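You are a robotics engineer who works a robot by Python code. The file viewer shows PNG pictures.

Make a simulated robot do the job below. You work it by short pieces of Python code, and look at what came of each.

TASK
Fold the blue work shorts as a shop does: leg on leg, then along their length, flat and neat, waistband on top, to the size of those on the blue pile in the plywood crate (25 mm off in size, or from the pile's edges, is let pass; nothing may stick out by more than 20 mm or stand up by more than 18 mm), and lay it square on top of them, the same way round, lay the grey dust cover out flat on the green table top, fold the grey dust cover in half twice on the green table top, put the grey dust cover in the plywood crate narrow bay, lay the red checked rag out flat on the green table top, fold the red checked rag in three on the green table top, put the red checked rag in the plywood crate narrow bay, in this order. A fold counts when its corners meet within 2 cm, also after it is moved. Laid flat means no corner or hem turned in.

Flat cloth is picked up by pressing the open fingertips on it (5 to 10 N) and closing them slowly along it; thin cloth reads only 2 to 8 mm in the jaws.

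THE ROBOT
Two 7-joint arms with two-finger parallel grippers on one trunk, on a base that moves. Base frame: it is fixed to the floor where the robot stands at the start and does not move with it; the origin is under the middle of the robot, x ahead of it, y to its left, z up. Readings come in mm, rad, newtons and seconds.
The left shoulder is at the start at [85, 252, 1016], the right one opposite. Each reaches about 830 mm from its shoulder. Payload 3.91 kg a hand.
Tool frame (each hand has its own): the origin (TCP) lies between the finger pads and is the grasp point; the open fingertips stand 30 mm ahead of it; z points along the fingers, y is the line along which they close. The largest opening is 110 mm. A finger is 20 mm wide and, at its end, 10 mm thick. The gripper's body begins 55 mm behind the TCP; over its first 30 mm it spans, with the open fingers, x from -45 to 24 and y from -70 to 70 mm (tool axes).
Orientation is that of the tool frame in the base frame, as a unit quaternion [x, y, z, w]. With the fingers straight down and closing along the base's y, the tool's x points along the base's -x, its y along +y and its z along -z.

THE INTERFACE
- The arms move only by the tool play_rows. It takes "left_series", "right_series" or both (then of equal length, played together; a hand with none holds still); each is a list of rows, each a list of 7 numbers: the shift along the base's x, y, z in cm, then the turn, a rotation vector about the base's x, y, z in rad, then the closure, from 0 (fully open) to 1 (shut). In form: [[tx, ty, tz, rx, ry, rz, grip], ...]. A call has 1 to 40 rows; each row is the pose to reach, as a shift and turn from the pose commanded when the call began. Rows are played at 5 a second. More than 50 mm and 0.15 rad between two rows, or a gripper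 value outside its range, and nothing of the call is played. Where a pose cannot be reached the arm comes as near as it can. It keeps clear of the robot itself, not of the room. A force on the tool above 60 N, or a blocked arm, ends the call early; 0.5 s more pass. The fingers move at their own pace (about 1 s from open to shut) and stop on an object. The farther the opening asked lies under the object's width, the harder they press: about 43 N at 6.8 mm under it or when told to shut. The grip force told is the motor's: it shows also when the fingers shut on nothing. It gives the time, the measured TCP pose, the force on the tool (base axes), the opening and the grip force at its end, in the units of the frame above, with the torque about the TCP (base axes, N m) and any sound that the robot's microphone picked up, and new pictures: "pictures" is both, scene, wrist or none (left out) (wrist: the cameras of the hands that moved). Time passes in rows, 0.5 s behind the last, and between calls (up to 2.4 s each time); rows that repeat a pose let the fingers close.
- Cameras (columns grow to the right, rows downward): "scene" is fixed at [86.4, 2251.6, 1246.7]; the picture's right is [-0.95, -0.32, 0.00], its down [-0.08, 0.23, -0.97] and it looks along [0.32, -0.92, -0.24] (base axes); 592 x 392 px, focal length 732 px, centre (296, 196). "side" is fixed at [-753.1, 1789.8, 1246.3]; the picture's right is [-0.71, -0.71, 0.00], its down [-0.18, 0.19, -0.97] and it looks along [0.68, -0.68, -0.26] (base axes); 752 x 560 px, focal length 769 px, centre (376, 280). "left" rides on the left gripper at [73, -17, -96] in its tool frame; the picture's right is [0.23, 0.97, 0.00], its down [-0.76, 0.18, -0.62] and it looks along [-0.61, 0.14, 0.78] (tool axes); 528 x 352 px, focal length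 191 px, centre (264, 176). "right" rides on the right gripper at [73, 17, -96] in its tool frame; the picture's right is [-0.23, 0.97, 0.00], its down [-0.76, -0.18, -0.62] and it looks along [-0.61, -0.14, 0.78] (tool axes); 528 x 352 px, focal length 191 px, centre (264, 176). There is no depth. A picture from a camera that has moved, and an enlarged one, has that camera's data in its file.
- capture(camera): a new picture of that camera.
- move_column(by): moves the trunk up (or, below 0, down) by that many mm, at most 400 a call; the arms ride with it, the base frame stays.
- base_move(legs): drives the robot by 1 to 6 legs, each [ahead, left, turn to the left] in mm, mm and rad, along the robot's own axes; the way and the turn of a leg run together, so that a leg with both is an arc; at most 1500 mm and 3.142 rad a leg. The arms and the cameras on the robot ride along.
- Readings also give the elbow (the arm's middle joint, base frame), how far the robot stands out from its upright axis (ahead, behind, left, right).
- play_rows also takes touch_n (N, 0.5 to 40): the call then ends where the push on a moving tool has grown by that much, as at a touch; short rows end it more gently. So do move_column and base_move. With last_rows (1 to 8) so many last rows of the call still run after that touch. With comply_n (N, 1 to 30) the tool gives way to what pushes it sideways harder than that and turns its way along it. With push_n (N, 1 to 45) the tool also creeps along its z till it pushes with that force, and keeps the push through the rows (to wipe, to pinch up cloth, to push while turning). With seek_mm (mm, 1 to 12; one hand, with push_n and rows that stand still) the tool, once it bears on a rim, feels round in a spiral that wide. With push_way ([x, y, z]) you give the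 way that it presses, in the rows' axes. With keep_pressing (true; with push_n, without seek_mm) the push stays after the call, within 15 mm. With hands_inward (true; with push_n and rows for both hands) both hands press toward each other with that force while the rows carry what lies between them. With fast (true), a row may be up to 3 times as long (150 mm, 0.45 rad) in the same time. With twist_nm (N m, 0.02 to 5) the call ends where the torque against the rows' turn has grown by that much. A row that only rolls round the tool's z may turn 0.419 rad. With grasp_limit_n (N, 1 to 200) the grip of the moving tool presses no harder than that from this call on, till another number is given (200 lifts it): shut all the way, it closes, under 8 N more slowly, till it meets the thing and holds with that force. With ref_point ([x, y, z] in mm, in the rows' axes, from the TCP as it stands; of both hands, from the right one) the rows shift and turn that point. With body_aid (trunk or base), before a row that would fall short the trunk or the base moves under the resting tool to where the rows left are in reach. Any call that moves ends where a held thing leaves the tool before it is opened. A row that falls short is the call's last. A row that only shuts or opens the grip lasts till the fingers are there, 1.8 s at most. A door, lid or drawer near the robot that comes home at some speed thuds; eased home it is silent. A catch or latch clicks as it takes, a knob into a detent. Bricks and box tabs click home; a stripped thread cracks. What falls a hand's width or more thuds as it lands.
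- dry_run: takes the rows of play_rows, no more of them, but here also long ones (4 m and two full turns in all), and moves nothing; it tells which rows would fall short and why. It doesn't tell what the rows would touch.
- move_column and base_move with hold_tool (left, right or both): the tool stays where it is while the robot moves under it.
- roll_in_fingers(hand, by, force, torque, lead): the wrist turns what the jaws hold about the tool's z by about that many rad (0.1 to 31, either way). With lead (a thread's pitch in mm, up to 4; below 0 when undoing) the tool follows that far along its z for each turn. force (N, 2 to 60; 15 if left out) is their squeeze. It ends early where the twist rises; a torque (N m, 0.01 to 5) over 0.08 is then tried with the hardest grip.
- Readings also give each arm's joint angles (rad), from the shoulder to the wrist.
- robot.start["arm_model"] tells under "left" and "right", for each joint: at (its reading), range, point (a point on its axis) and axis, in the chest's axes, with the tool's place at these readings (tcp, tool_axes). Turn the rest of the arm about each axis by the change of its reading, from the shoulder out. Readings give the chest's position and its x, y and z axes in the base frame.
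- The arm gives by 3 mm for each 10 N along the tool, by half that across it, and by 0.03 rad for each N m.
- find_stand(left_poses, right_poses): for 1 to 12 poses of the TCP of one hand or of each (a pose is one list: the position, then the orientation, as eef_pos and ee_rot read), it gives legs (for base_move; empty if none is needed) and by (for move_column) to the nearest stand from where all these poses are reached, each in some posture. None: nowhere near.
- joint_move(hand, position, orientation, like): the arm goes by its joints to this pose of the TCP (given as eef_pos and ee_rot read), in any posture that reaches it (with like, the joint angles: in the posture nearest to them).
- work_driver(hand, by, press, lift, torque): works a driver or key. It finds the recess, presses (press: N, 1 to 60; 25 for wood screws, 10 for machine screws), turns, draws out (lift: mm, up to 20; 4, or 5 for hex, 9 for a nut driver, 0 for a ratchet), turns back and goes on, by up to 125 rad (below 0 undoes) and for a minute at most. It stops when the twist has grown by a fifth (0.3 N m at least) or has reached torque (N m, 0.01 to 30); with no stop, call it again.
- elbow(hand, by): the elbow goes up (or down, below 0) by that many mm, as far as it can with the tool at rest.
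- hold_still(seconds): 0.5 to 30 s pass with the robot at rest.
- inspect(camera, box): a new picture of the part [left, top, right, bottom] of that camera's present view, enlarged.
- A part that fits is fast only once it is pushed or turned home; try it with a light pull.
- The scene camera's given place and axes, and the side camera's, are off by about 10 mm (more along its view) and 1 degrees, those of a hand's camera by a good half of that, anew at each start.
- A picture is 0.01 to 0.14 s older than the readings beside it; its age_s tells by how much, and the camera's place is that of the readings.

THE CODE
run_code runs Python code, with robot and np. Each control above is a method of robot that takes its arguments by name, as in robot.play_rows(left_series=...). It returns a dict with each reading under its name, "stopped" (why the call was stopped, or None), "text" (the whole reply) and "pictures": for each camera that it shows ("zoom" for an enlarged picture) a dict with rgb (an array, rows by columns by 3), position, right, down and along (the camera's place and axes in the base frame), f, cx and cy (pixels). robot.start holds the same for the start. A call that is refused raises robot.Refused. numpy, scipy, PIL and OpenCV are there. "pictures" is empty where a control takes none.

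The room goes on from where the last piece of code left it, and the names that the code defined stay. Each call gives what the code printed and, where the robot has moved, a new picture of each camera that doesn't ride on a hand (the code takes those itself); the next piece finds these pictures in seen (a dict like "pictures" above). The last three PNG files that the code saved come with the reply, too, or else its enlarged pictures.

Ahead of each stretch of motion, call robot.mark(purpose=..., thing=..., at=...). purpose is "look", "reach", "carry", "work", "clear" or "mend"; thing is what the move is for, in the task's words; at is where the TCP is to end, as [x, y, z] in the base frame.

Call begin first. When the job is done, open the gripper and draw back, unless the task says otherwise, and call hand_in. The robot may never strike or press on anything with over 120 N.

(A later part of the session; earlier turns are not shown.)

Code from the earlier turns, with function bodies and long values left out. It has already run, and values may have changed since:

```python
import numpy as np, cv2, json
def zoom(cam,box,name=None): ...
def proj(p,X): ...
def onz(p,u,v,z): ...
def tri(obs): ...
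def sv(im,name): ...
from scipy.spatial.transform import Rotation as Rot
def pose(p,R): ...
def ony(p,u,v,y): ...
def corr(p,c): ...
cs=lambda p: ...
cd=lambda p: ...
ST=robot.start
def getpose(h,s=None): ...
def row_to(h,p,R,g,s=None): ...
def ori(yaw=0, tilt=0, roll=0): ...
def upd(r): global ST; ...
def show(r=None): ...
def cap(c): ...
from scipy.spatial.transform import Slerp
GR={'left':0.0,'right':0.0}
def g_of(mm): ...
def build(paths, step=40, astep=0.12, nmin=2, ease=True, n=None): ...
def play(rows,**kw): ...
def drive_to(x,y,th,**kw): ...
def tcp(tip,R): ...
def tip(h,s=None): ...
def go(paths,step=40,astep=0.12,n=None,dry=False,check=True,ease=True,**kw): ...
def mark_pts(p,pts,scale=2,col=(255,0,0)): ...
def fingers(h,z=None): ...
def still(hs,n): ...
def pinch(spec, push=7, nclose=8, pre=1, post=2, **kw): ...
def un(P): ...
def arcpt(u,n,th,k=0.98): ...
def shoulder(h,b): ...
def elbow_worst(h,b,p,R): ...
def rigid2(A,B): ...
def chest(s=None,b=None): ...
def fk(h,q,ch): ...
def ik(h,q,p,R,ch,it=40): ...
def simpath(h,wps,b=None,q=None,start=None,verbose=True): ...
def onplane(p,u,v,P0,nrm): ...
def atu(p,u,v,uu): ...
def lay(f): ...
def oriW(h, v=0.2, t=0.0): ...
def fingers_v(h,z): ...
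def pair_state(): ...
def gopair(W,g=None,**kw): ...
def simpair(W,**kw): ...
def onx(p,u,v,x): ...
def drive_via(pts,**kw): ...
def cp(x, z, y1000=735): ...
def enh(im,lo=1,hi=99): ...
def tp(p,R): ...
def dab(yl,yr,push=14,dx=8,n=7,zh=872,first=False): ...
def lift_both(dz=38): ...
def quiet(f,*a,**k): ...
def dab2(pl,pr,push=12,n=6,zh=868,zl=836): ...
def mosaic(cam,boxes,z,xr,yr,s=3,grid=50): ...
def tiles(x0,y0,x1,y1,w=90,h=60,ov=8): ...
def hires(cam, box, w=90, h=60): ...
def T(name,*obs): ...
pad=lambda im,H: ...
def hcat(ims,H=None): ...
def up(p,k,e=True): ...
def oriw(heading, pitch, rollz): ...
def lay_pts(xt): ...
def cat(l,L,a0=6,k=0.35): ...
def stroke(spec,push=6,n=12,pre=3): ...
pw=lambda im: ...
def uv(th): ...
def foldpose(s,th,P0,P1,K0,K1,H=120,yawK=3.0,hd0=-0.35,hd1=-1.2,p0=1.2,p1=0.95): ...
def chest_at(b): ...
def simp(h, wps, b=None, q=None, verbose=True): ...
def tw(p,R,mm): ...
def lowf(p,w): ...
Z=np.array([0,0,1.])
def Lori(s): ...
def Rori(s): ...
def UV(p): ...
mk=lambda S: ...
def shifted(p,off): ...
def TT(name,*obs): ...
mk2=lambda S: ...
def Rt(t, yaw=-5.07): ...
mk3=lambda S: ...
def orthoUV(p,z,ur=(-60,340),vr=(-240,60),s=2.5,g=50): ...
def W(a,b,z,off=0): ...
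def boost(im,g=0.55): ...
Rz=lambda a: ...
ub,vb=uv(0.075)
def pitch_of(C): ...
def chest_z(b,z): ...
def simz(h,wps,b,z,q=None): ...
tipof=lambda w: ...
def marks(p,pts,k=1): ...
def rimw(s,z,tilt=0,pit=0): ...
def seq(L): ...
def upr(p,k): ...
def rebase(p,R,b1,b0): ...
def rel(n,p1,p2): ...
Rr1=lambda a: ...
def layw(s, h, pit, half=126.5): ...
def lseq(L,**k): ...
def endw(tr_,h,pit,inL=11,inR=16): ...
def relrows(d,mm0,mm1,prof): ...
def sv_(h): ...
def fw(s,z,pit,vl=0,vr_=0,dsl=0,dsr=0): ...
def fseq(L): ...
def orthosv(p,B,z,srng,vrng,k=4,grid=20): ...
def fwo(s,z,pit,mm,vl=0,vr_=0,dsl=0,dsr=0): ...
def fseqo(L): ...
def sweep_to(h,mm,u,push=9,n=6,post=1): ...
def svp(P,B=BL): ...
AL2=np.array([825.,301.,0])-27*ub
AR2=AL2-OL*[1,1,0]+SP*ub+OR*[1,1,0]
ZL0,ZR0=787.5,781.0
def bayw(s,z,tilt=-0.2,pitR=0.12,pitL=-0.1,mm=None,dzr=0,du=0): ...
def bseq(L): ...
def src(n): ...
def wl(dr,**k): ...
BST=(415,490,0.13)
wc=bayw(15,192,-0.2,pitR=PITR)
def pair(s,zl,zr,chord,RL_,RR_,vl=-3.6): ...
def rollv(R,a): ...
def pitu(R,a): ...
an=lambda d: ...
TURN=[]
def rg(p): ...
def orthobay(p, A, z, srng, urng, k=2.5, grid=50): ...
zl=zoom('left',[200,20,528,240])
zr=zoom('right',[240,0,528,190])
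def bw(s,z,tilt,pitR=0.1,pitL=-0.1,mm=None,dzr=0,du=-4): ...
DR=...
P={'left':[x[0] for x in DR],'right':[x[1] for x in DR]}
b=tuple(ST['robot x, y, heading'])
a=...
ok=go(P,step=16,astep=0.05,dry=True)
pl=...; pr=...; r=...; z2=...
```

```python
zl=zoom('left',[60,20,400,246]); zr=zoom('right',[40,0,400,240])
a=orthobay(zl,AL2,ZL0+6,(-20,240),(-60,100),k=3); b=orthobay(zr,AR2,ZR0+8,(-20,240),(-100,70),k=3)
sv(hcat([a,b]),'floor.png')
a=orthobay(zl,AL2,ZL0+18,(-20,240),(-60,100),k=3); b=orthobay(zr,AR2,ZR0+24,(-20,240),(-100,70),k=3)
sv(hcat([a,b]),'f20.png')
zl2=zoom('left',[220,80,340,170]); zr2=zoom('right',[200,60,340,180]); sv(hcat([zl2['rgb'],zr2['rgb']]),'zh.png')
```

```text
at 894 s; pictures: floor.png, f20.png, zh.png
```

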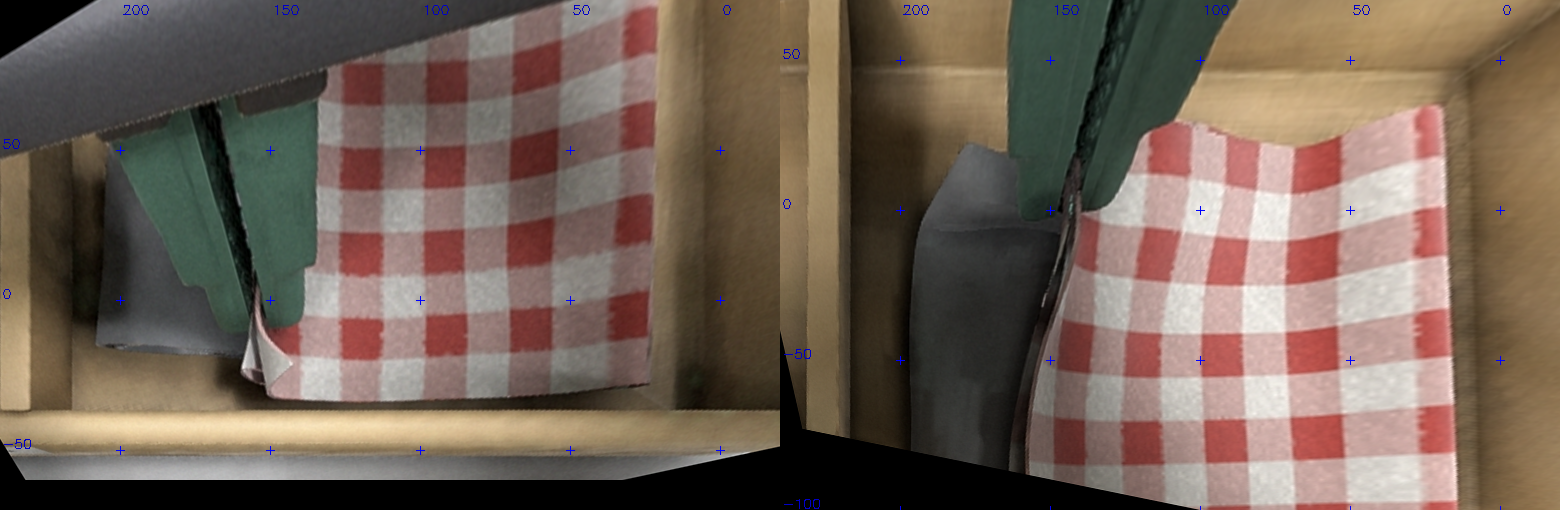

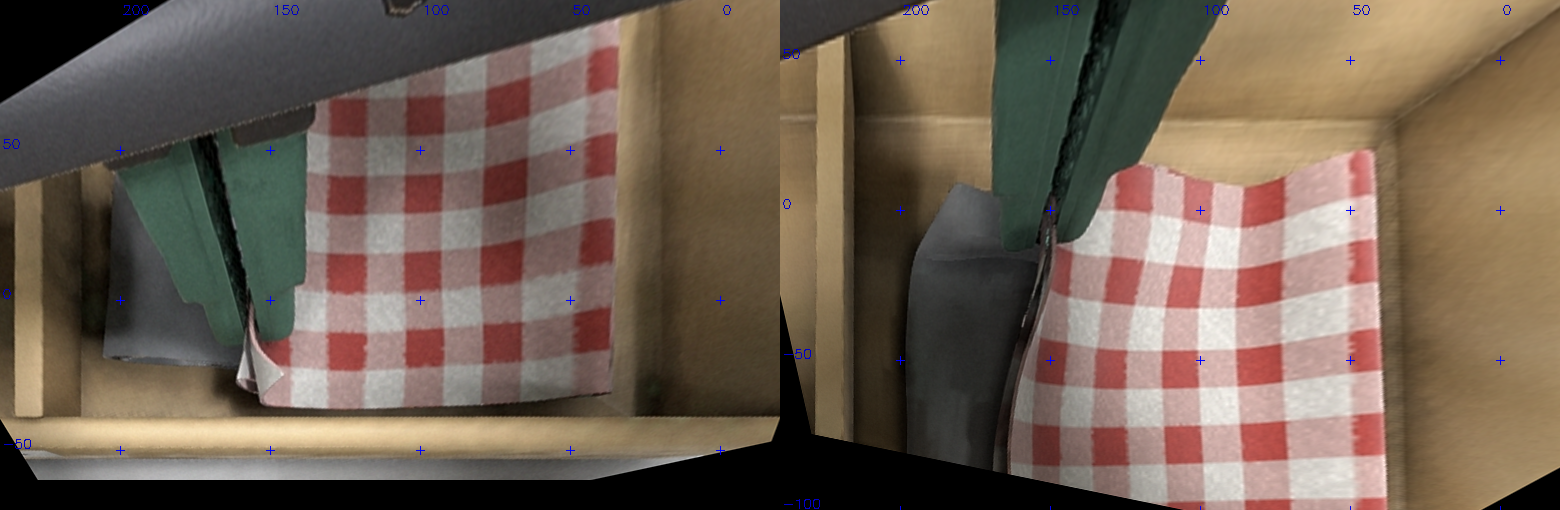

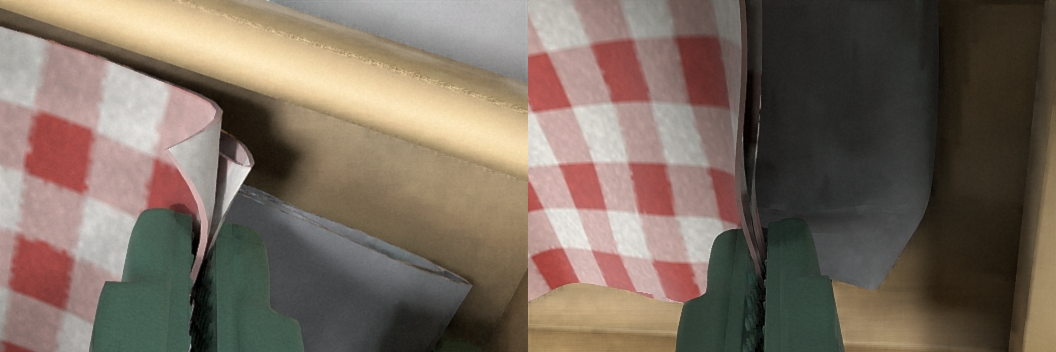

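```python
R1=[bw(164,23,-0.3,0.08,mm=20,dzr=9),bw(165,24,-0.3,0.08,mm=22,dzr=9)]
R2=[bw(181,27,-0.3,0.08,mm=24,dzr=8),bw(186,58,-0.24,0.1,mm=28,dzr=6),bw(165,135,-0.1,0.12,mm=60,dzr=3)]
P1={'left':[x[0] for x in R1],'right':[x[1] for x in R1]}
P2={'left':[x[0] for x in R1+R2],'right':[x[1] for x in R1+R2]}
b=tuple(ST['robot x, y, heading'])
for h in P2: 
    a=simz(h,[tipof(w) for w in P2[h]],b,1189); print(h,a[:3])
# rows: slow opening first, then the outward sweep and the rise in the same call
def rows_from(P,counts):
    out={}
    for h,W in P.items():
        p0,R0_=getpose(h); pts=[(p0,R0_,GR[h])]+list(W); L=[]
        for (pa,Ra,ga),(pb,Rb,gb),n in zip(pts[:-1],pts[1:],counts):
            sl=Slerp([0,1],Rot.concatenate([Ra,Rb]))
            for f in np.arange(1,n+1)/n:
                L.append([*map(float,(pa+(pb-pa)*f-p0)/10),*map(float,(sl(f)*R0_.inv()).as_rotvec()),float(ga+(gb-ga)*f)])
        out[h+'_series']=L
    return out
rows=rows_from(P2,[3,2,4,3,4])
d=robot.dry_run(**rows); print(d['text'])
if 'fall short' not in d['text']:
    robot.mark(purpose='clear',thing='red checked rag',at=[float(x) for x in R2[-1][0][0]])
    r=play(rows); show()
    pl=cap('left'); pr=cap('right')
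    sv(hcat([rg(upr(pl,1.5)),rg(upr(pr,1.5))]),'hands.png')
    z2=zoom('scene',[160,130,310,230]); z1=zoom('side',[250,190,380,280]); sv(hcat([z2['rgb'],z1['rgb']]),'z.png')
```

```text
left (np.float64(0.48895982694217377), np.int64(2), np.float64(0.030483961292681497))
right (np.float64(0.08277733570172796), np.int64(4), np.float64(0.13743839738144842))
every row is in reach
stopped: None | base [419.8, 494.6, 0.121] chest [450.0, 495.1, 1189.4] out [660.0, 280.0, 320.0, 380.0]
left [809.1, 470.0, 952.2] z [-0.1  -0.09 -0.99] y [ 0.05  0.99 -0.09] F [0.1, -0.5, 0.3] open 59.4 gf 0.0 elb [768.1, 789.9, 1153.7] q [ 1.88  0.1  -1.61  1.69  1.6  -1.45  1.41]
right [1042.0, 458.5, 948.1] z [ 0.11 -0.1  -0.99] y [ 0.06  0.99 -0.1 ] F [-0.3, 0.0, -0.5] open 60.1 gf 0.1 elb [833.1, 238.0, 1180.1] q [ 1.96  0.24 -1.75  1.13 -1.64  1.45 -2.06]
at 898 s; pictures: scene, side, hands.png, z.png
```

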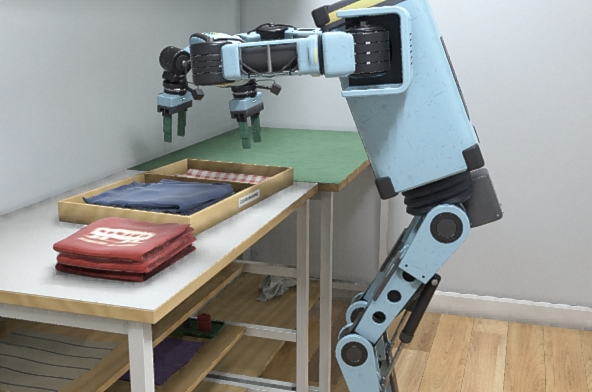

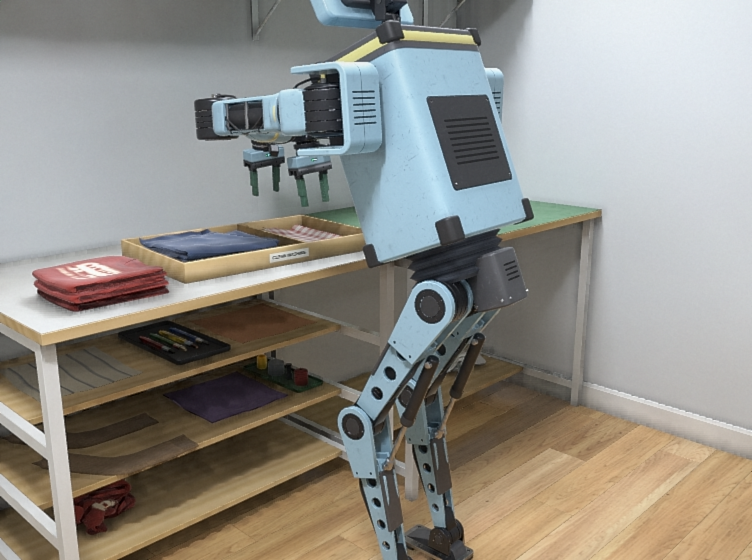

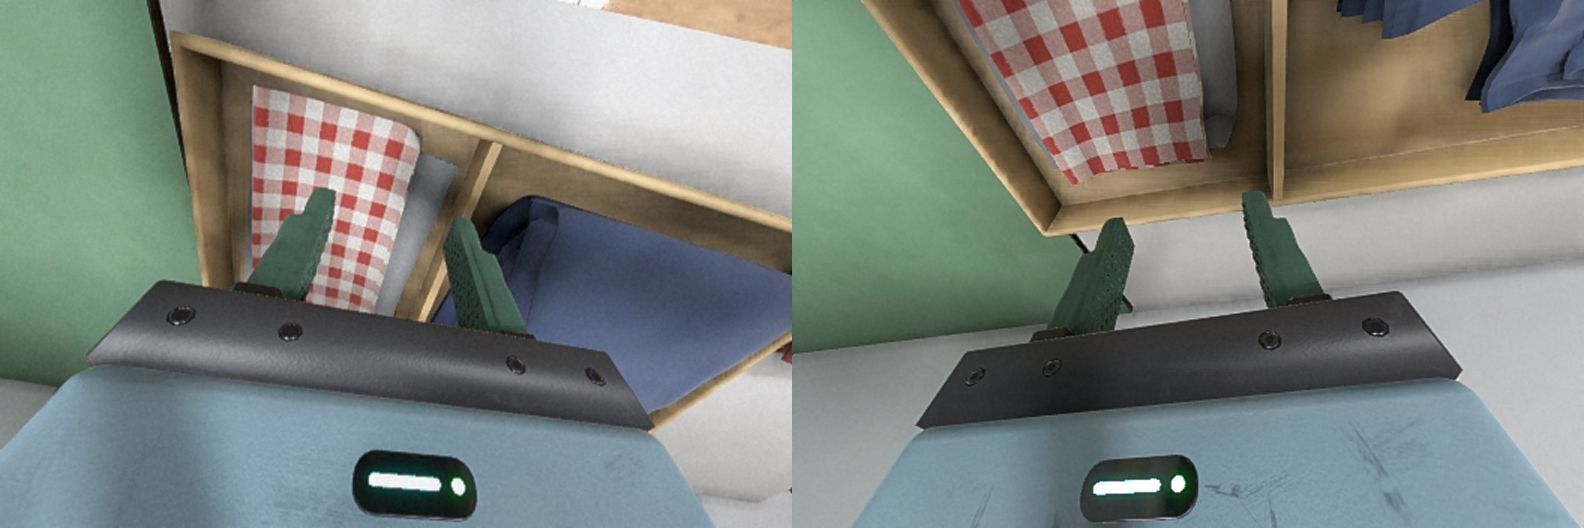

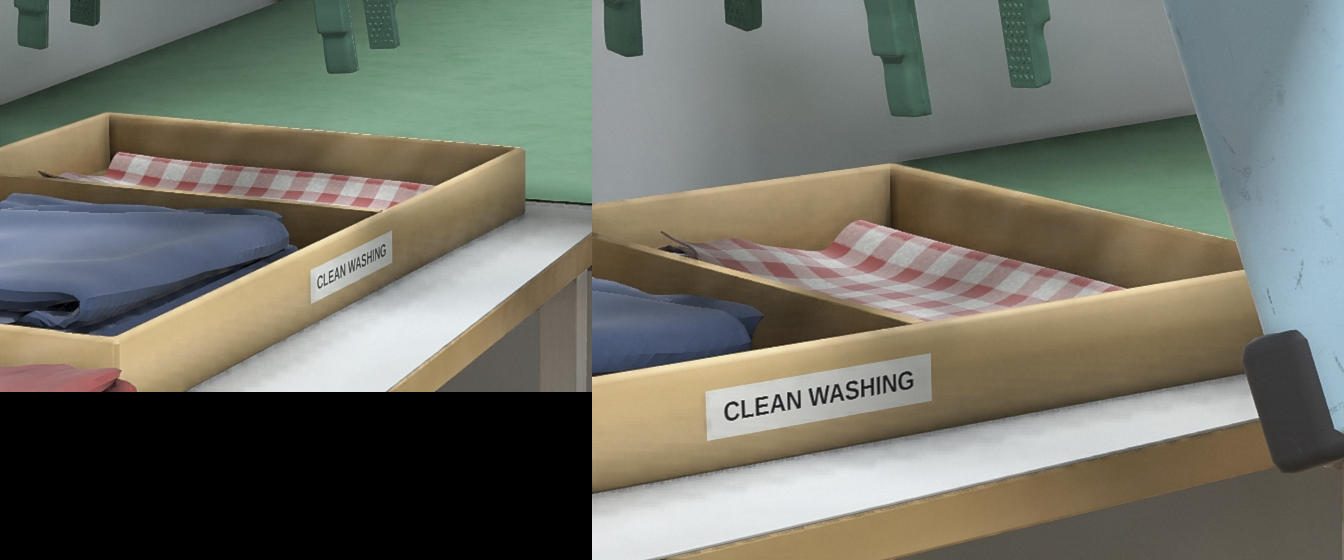

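```python
zl=zoom('left',[140,30,340,163]); zr=zoom('right',[130,30,330,163])
a=orthobay(zl,AL2,ZL0+12,(0,230),(-60,80),k=3.3,grid=20); b=orthobay(zr,AR2,ZR0+24,(0,230),(-80,60),k=3.3,grid=20)
sv(hcat([a,b]),'floor.png')
zl2=zoom('left',[245,68,305,108]); zr2=zoom('right',[245,80,305,120]); zl3=zoom('left',[150,42,210,82]); zr3=zoom('right',[160,92,220,132])
sv(np.vstack([hcat([zl2['rgb'],zr2['rgb']]),hcat([zl3['rgb'],zr3['rgb']])]),'zh.png')
z1=zoom('side',[255,215,315,260]); z2=zoom('scene',[165,160,225,200]); sv(hcat([z1['rgb'],z2['rgb']]),'z.png')
```

```text
at 898 s; pictures: floor.png, zh.png, z.png
```

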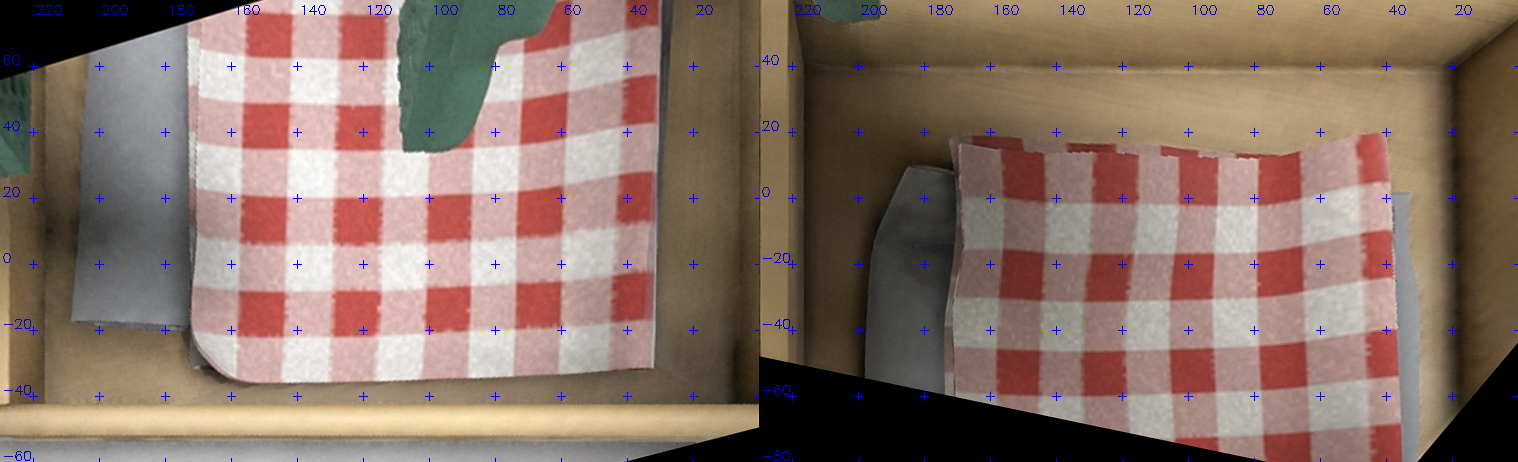

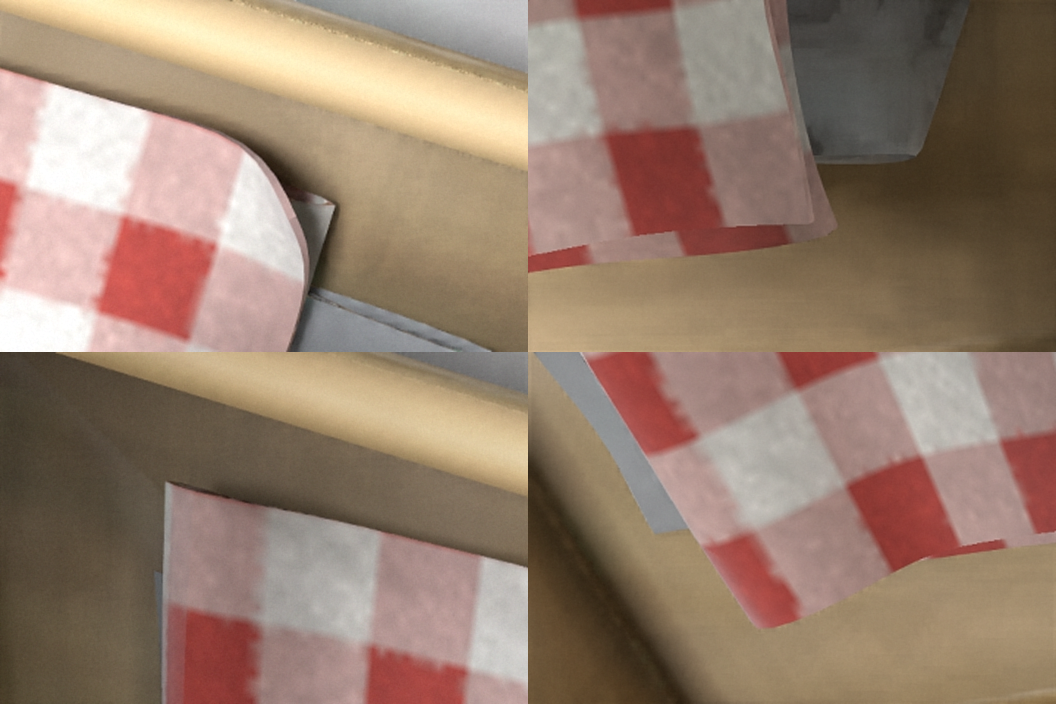

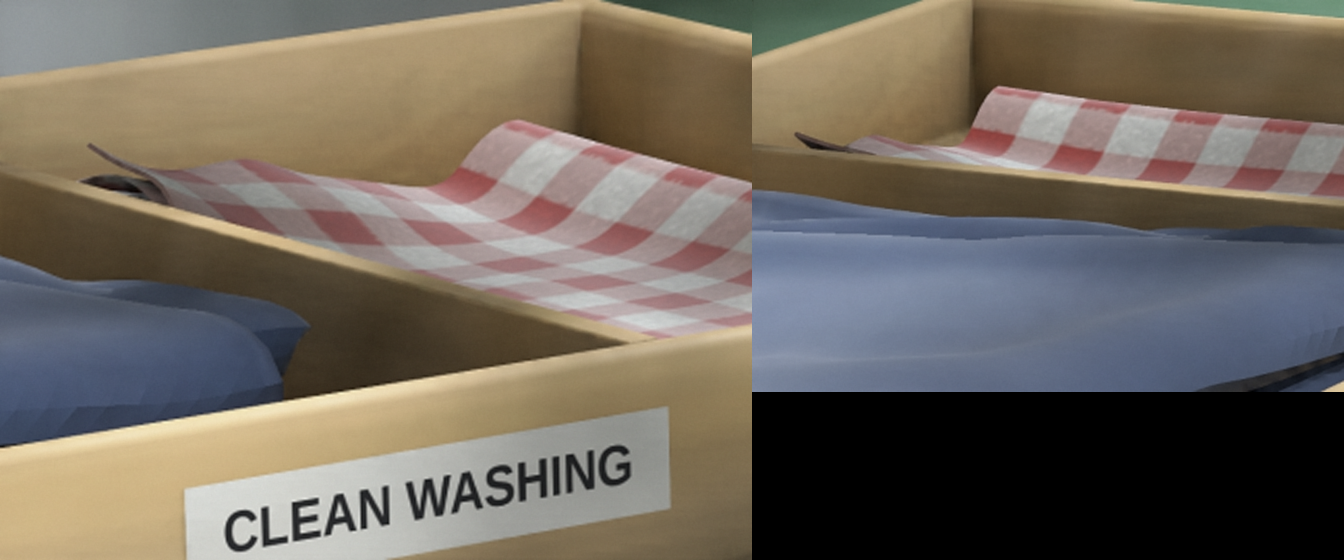

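```python
v1=zoom('left',[245,68,305,108])
wL=bw(300,128,-0.3,mm=110,du=-6)[0]
Rr_=Rot.from_rotvec(0.0*ub)*ori(0.0)
wR=tw(np.array([930,300,975.]),Rr_,110)
P={'left':[wL],'right':[wR]}
ok=go(P,dry=True)
if ok:
    robot.mark(purpose='clear',thing='red checked rag',at=[float(x) for x in wL[0]])
    r=go(P,step=30)
    pl=cap('left'); pr=cap('right')
    sv(hcat([rg(upr(pl,1.5)),rg(upr(pr,1.5))]),'hands.png')
    c=AL2+170*vb-30*ub+(ZL0+15)*Z; u,v=proj(pl,c); print(u,v)
    v2=zoom('left',[int(u-30),int(v-20),int(u+30),int(v+20)])
    sv(hcat([rg(upr(v1,1.5)),rg(upr(v2,1.5))]),'zh.png')
```

```text
DRY 6 every row is in reach
stopped: None | base [419.8, 494.6, 0.121] chest [450.2, 494.9, 1188.6] out [540.0, 280.0, 480.0, 560.0]
left [818.7, 611.3, 944.3] z [-0.12 -0.28 -0.95] y [ 0.05  0.96 -0.29] F [-0.1, -0.5, 0.0] open 109.4 gf 0.0 elb [706.0, 942.2, 1133.9] q [ 1.79  0.59 -1.55  1.92  1.64 -1.33  1.12]
right [930.7, 299.7, 1005.7] z [ 0.  0. -1.] y [-0.  1. -0.] F [0.0, -0.4, 0.3] open 110.2 gf 0.1 elb [760.9, 42.1, 1208.9] q [ 2.09  0.87 -1.7   1.84 -1.5   1.52 -2.06]
195.93762992565985 66.85887614556165
at 900 s; pictures: scene, side, hands.png, zh.png
```

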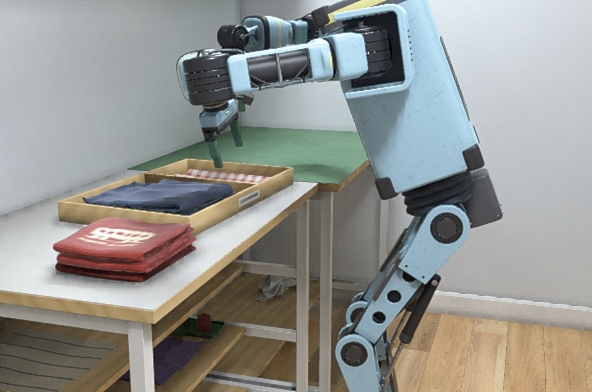

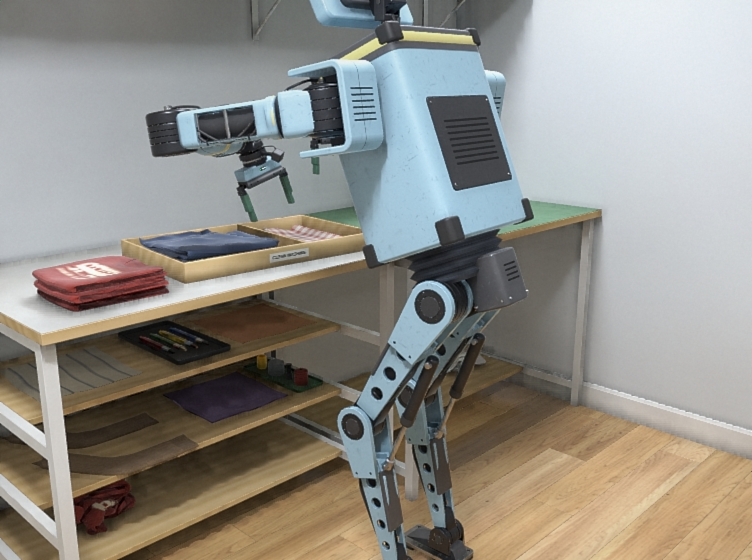

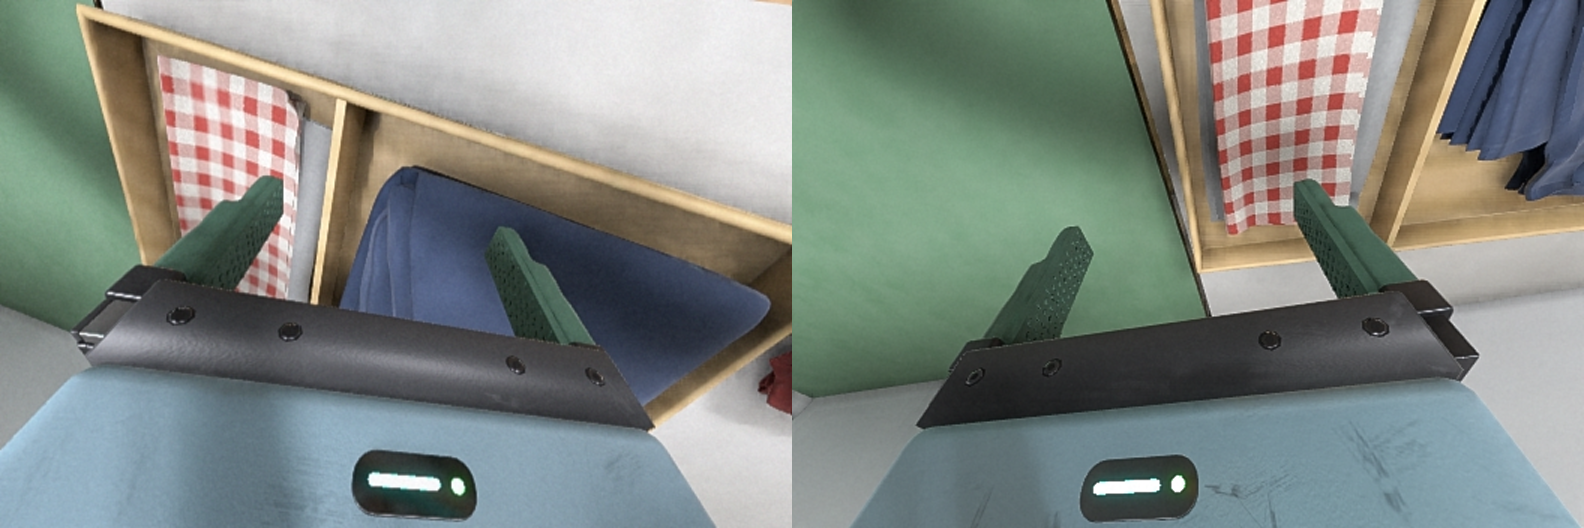

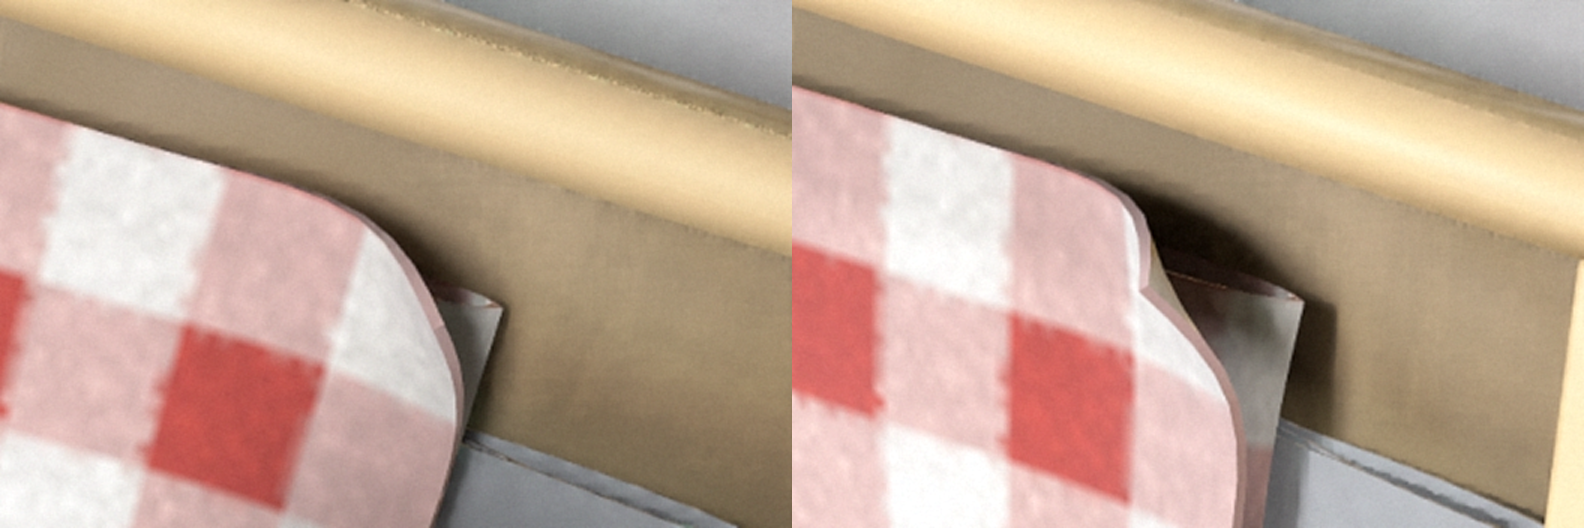

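```python
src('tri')
def T2(a,b):
    return tri([(v1,a[0]/1.5,a[1]/1.5),(v2,(b[0]-792)/1.5,b[1]/1.5)])
def suz(X,A=AL2,z0=ZL0): 
    d=np.array(X)-A; return np.array([d@vb,d@ub,X[2]-z0])
pts={'corner':((438,328),(1143,289)),'crease end':((502,307),(1303,301)),'check A':((326,361),(1133,353)),'check B':((183,324),(1014,312)),'edge near':((365,230),(1122,207)),'edge side':((455,420),(1226,399)),'near edge 2':((227,170),(1012,153)),'near edge 3':((72,124),(888,114))}
X={}
for k,(a,b_) in pts.items():
    o=T2(a,b_); X[k]=np.array(o[0] if isinstance(o,tuple) else o); print(k,suz(X[k]).round(1),o[1] if isinstance(o,tuple) else '')
print('dist',np.linalg.norm(X['corner']-X['crease end']))
```

```text
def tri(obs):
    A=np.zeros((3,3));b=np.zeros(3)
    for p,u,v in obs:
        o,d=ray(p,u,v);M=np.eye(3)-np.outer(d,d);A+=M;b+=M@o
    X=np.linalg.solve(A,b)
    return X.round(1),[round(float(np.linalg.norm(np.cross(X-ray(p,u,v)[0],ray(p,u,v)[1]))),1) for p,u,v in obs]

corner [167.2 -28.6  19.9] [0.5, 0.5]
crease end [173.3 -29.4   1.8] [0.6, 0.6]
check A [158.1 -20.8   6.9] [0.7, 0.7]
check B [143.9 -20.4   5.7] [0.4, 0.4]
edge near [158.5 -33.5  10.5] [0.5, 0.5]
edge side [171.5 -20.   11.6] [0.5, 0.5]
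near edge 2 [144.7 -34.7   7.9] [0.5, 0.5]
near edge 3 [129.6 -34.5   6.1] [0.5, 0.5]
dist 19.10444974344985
at 900 s; pictures: none, as the robot has not moved
```

```python
w1=zl  # left view from above (earlier pose)
w2=zoom('left',[150,30,270,110])
def crop(p,X,half=(60,40),k=6):
    u,v=proj(p,X); u0,v0=int(u-half[0]),int(v-half[1]); 
    im=p['rgb'][max(v0,0):v0+2*half[1],max(u0,0):u0+2*half[0]]
    return cv2.resize(im,None,fx=k,fy=k,interpolation=cv2.INTER_CUBIC),(max(u0,0),max(v0,0),k)
Xc=AL2+195*vb-28*ub+(ZL0+10)*Z
a,ia=crop(w1,Xc,(90,60),4); b_,ib=crop(w2,Xc,(120,80),3)
print(ia,ib,a.shape,b_.shape)
sv(hcat([a,b_]),'c.png')
```

```text
(330, 122, 4) (168, 115, 3) (480, 720, 3) (480, 720, 3)
at 900 s; pictures: c.png
```

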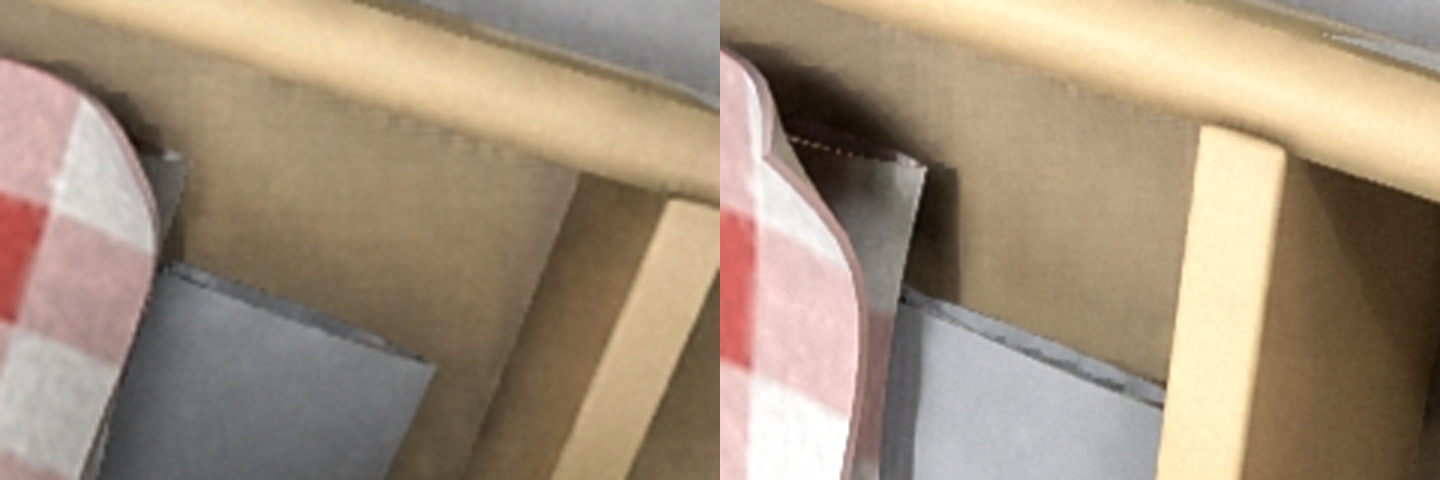

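```python
def W1(x,y): return (w1,ia[0]+x/ia[2],ia[1]+y/ia[2])
def W2(x,y): return (w2,ib[0]+(x-720)/ib[2],ib[1]+y/ib[2])
for k,(a,b_) in {'div top':((668,198),(1202,125)),'crease end':((186,160),(926,167)),'cover/crease':((166,272),(903,299))}.items():
    o=tri([W1(*a),W2(*b_)]); print(k,suz(o[0]).round(1),o[1])
for z in (-3,0,3):
    print(z,'div foot',suz(onz(*W1(578,175),ZL0+z)).round(1),suz(onz(*W1(470,460),ZL0+z)).round(1),'cover corner',suz(onz(*W1(434,367),ZL0+z)).round(1),'cover edge',suz(onz(*W1(175,262),ZL0+z)).round(1))
for z in (38,42):
    print(z,'div top edge',suz(onz(*W1(668,198),ZL0+z)).round(1),suz(onz(*W1(556,470),ZL0+z)).round(1),'wall inner',suz(onz(*W1(580,172),ZL0+z)).round(1),suz(onz(*W1(250,62),ZL0+z)).round(1))
print(suz(w1['position']).round(0),suz(w2['position']).round(0))
```

```text
div top [219.6 -44.2  40.2] [0.4, 0.4]
crease end [172.8 -29.2   0.7] [0.5, 0.5]
cover/crease [174.1 -17.3   5.4] [0.3, 0.3]
-3 div foot [219.7 -40.4  -3. ] [220.1  -4.4  -3. ] cover corner [211.2 -14.3  -3. ] cover edge [175.3 -17.5  -3. ]
0 div foot [219.  -40.6   0. ] [219.5  -5.    0. ] cover corner [210.7 -14.8   0. ] cover edge [175.1 -18.1   0. ]
3 div foot [218.3 -40.9   3. ] [218.8  -5.7   3. ] cover corner [210.1 -15.4   3. ] cover edge [174.9 -18.6   3. ]
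38 div top edge [220.2 -44.3  38. ] [220.3 -15.   38. ] wall inner [210.5 -44.3  38. ] [174.2 -45.1  38. ]
42 div top edge [219.1 -44.7  42. ] [219.3 -15.8  42. ] wall inner [209.6 -44.6  42. ] [173.9 -45.4  42. ]
[158. -64. 268.] [321. -64. 260.]
at 900 s; pictures: none, as the robot has not moved
```

```python
def PL(s,u,z): return AL2+s*vb+u*ub+(ZL0+z)*Z
def PR(s,u,z): return AR2+s*vb+u*ub+(ZR0+z)*Z
Rv=ori(-0.075)
Rl1=Rot.from_rotvec(-0.1*ub)*ori(-0.075)
P={'left':[tp(PL(215,-2,92),Rl1),tp(PL(194,0,52),Rv),tp(PL(193,0,14),Rv)],
   'right':[tp(PR(66,-76,110),Rv),tp(PR(80,-72,58),Rv),tp(PR(81,-72,20),Rv)]}
for h in P: print(h,simz(h,[tipof(w) for w in P[h]],b,1189)[:3])
ok=go(P,step=20,dry=True)
if ok:
    robot.mark(purpose='mend',thing='red checked rag',at=[float(x) for x in P['right'][-1][0]])
    r=go(P,step=20)
    pl=cap('left'); pr=cap('right')
    sv(hcat([rg(upr(pl,1.5)),rg(upr(pr,1.5))]),'hands.png')
    zl=zoom('left',[60,20,400,246]); zr=zoom('right',[100,0,460,240])
    a=orthobay(zl,AL2,ZL0+4,(0,240),(-60,90),k=3.2,grid=20); b_=orthobay(zr,AR2,ZR0+7,(0,240),(-160,-10),k=3.2,grid=20)
    sv(hcat([a,b_]),'floor.png')
```

```text
Traceback (most recent call last):
  File "code428", line 7, in <module>
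    for h in P: print(h,simz(h,[tipof(w) for w in P[h]],b,1189)[:3])
                        ~~~~^^^^^^^^^^^^^^^^^^^^^^^^^^^^^^^^^^^
  File "code258", line 9, in simz
    ch=chest_z(b,z); q=ST[h+'_joint angles'] if q is None else q; worst=np.full(7,9.); err=0; els=[]
  File "code258", line 5, in chest_z
    Rz_=Rot.from_rotvec([0,0,b[2]]).as_matrix()
        ~~~~~~~~~~~~~~~^^^^^^^^^^^^
ValueError: setting an array element with a sequence. The requested array has an inhomogeneous shape after 1 dimensions. The detected shape was (3,) + inhomogeneous part.
at 900 s; pictures: none, as the robot has not moved
```

```python
bb=tuple(ST['robot x, y, heading'])
for h in P: print(h,simz(h,[tipof(w) for w in P[h]],bb,1189)[:3])
ok=go(P,step=20,dry=True)
if ok:
    robot.mark(purpose='mend',thing='red checked rag',at=[float(x) for x in P['right'][-1][0]])
    r=go(P,step=20)
    pl=cap('left'); pr=cap('right')
    sv(hcat([rg(upr(pl,1.5)),rg(upr(pr,1.5))]),'hands.png')
    zl=zoom('left',[60,20,400,246]); zr=zoom('right',[100,0,460,240])
    a=orthobay(zl,AL2,ZL0+4,(0,240),(-60,90),k=3.2,grid=20); b_=orthobay(zr,AR2,ZR0+7,(0,240),(-160,-10),k=3.2,grid=20)
    sv(hcat([a,b_]),'floor.png')
```

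```text
left (np.float64(0.4901913889898737), np.int64(2), np.float64(0.15774591346926226))
right (np.float64(0.6317088389513119), np.int64(6), np.float64(0.110594007297997))
DRY 12 every row is in reach
stopped: None | base [419.9, 494.6, 0.121] chest [450.2, 495.1, 1188.5] out [590.0, 280.0, 320.0, 470.0]
left [812.8, 494.9, 830.7] z [-0. -0. -1.] y [ 0.08  1.   -0.  ] F [-0.1, -0.3, -0.2] open 0.0 gf 33.1 elb [759.1, 790.0, 1097.1] q [ 1.72  0.1  -1.8   1.65  1.31 -1.34  1.41]
right [972.5, 377.2, 831.1] z [ 0. -0. -1.] y [ 0.08  1.   -0.  ] F [-0.2, -0.2, 0.2] open 0.0 gf 33.1 elb [809.1, 137.0, 1124.0] q [ 1.79  0.54 -1.8   1.46 -1.69  1.24 -1.99]
at 903 s; pictures: scene, side, hands.png, floor.png
```

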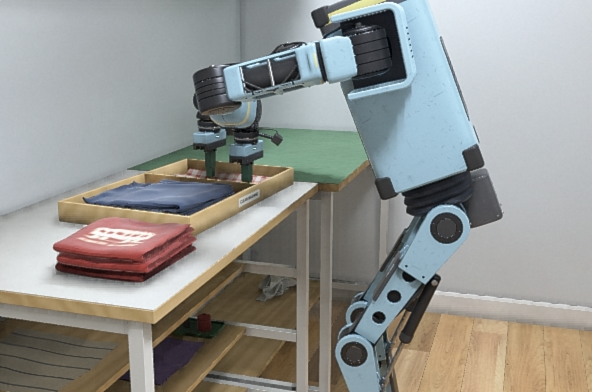

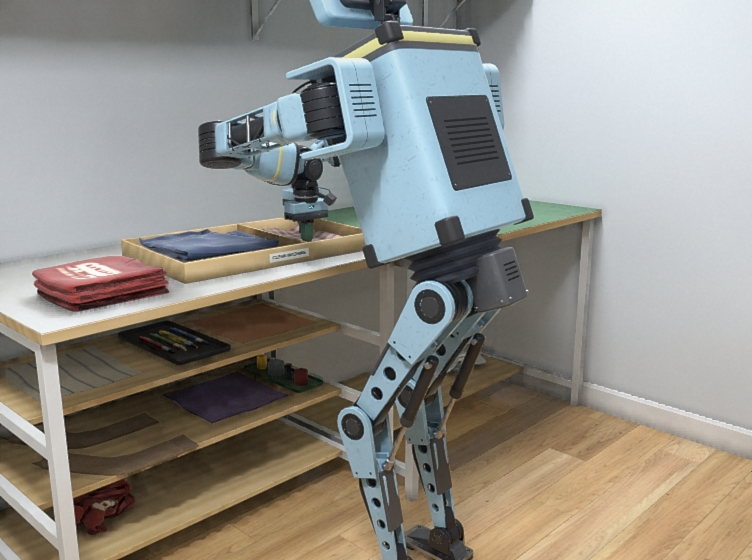

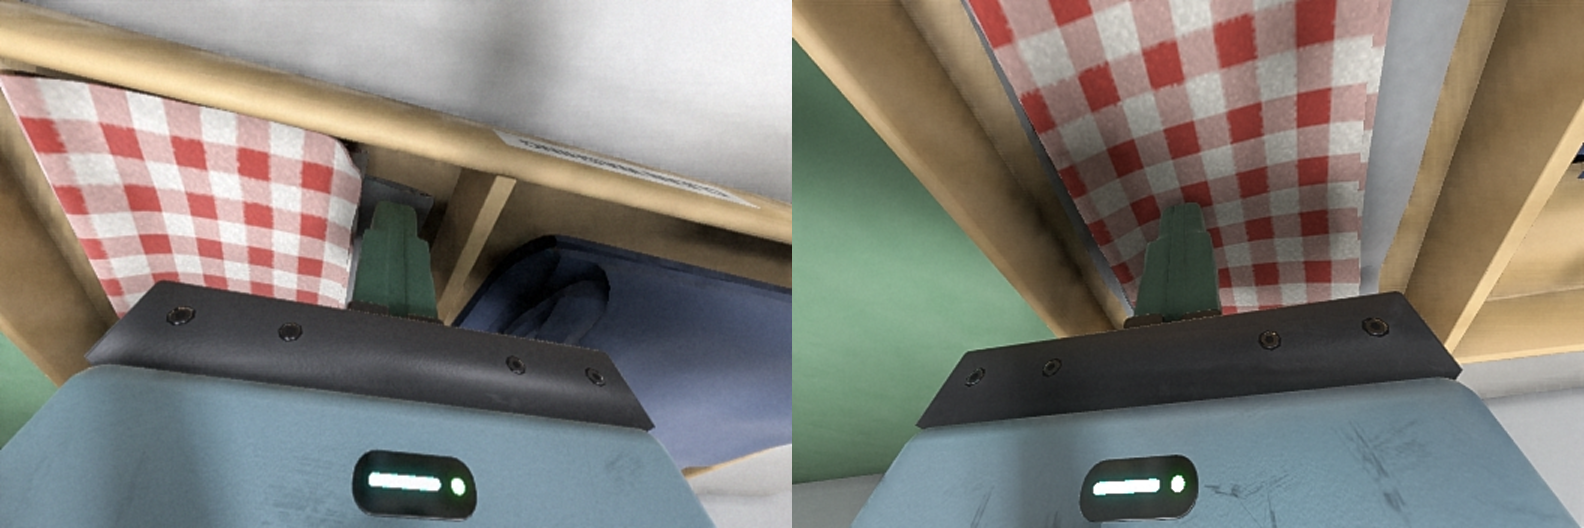

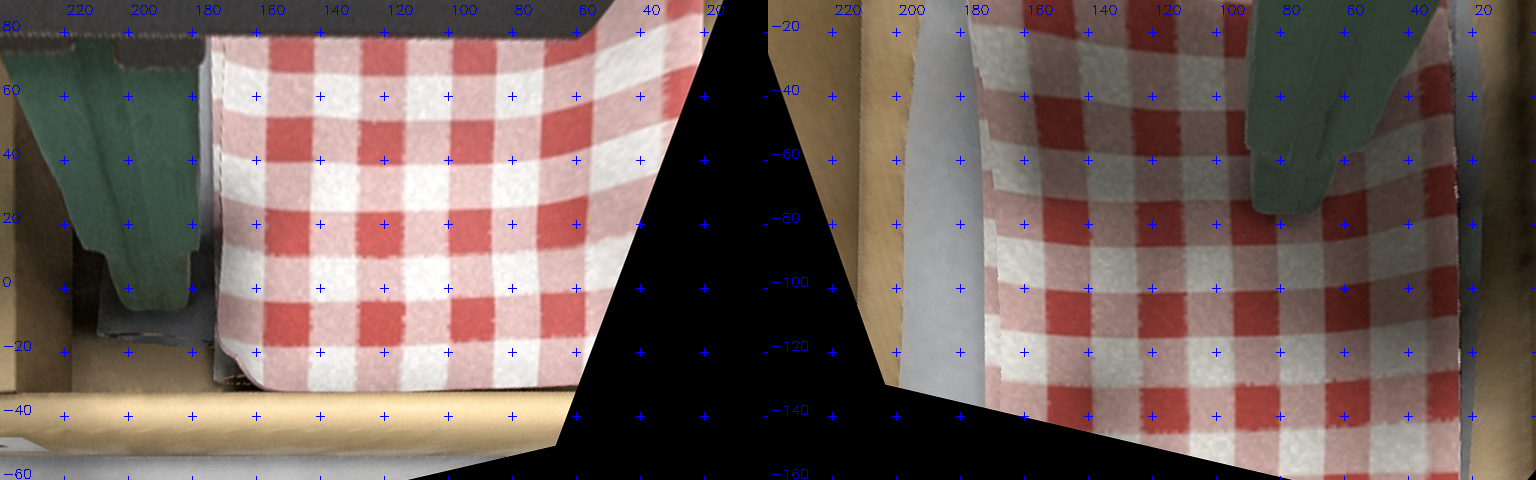

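```python
v3=zoom('left',[200,70,300,137]); r3=zoom('right',[100,0,460,240])
robot.mark(purpose='mend',thing='red checked rag',at=[float(x) for x in PR(81,-55,37)])
r=stroke({'left':np.zeros(3),'right':17*ub},push=4,n=8,pre=5)
print(suz(tip('left')).round(1),suz(tip('right'),AR2,ZR0).round(1))
v4=zoom('left',[200,70,300,137])
sv(hcat([rg(upr(v3,1.5)),rg(upr(v4,1.5))]),'zh.png')
zl=zoom('left',[0,20,400,286]); zr=zoom('right',[100,0,460,240])
a=orthobay(zl,AL2,ZL0+4,(0,240),(-60,90),k=3.2,grid=20); b_=orthobay(zr,AR2,ZR0+7,(0,240),(-140,10),k=3.2,grid=20)
sv(hcat([a,b_]),'floor.png')
z1=zoom('side',[255,205,345,272]); z2=zoom('scene',[160,150,250,210]); sv(hcat([z1['rgb'],z2['rgb']]),'z.png')
```

```text
stopped: None | base [419.9, 494.6, 0.121] chest [449.6, 495.4, 1188.7] out [610.0, 280.0, 320.0, 460.0]
left [812.9, 494.6, 822.9] z [ 0. -0. -1.] y [ 0.07  1.   -0.  ] F [0.5, -0.1, 3.8] open 0.0 gf 33.2 elb [758.0, 789.1, 1092.1] q [ 1.7   0.09 -1.8   1.64  1.3  -1.33  1.41]
right [988.5, 376.4, 818.4] z [ 0.  0. -1.] y [0.07 1.   0.  ] F [-2.1, 0.4, 3.9] open 0.0 gf 33.1 elb [810.9, 148.0, 1115.9] q [ 1.76  0.51 -1.8   1.36 -1.68  1.22 -2.06]
[192.    0.5   5.4] [ 81.9 -55.7   7.4]
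at 906 s; pictures: scene, side, zh.png, floor.png, z.png
```

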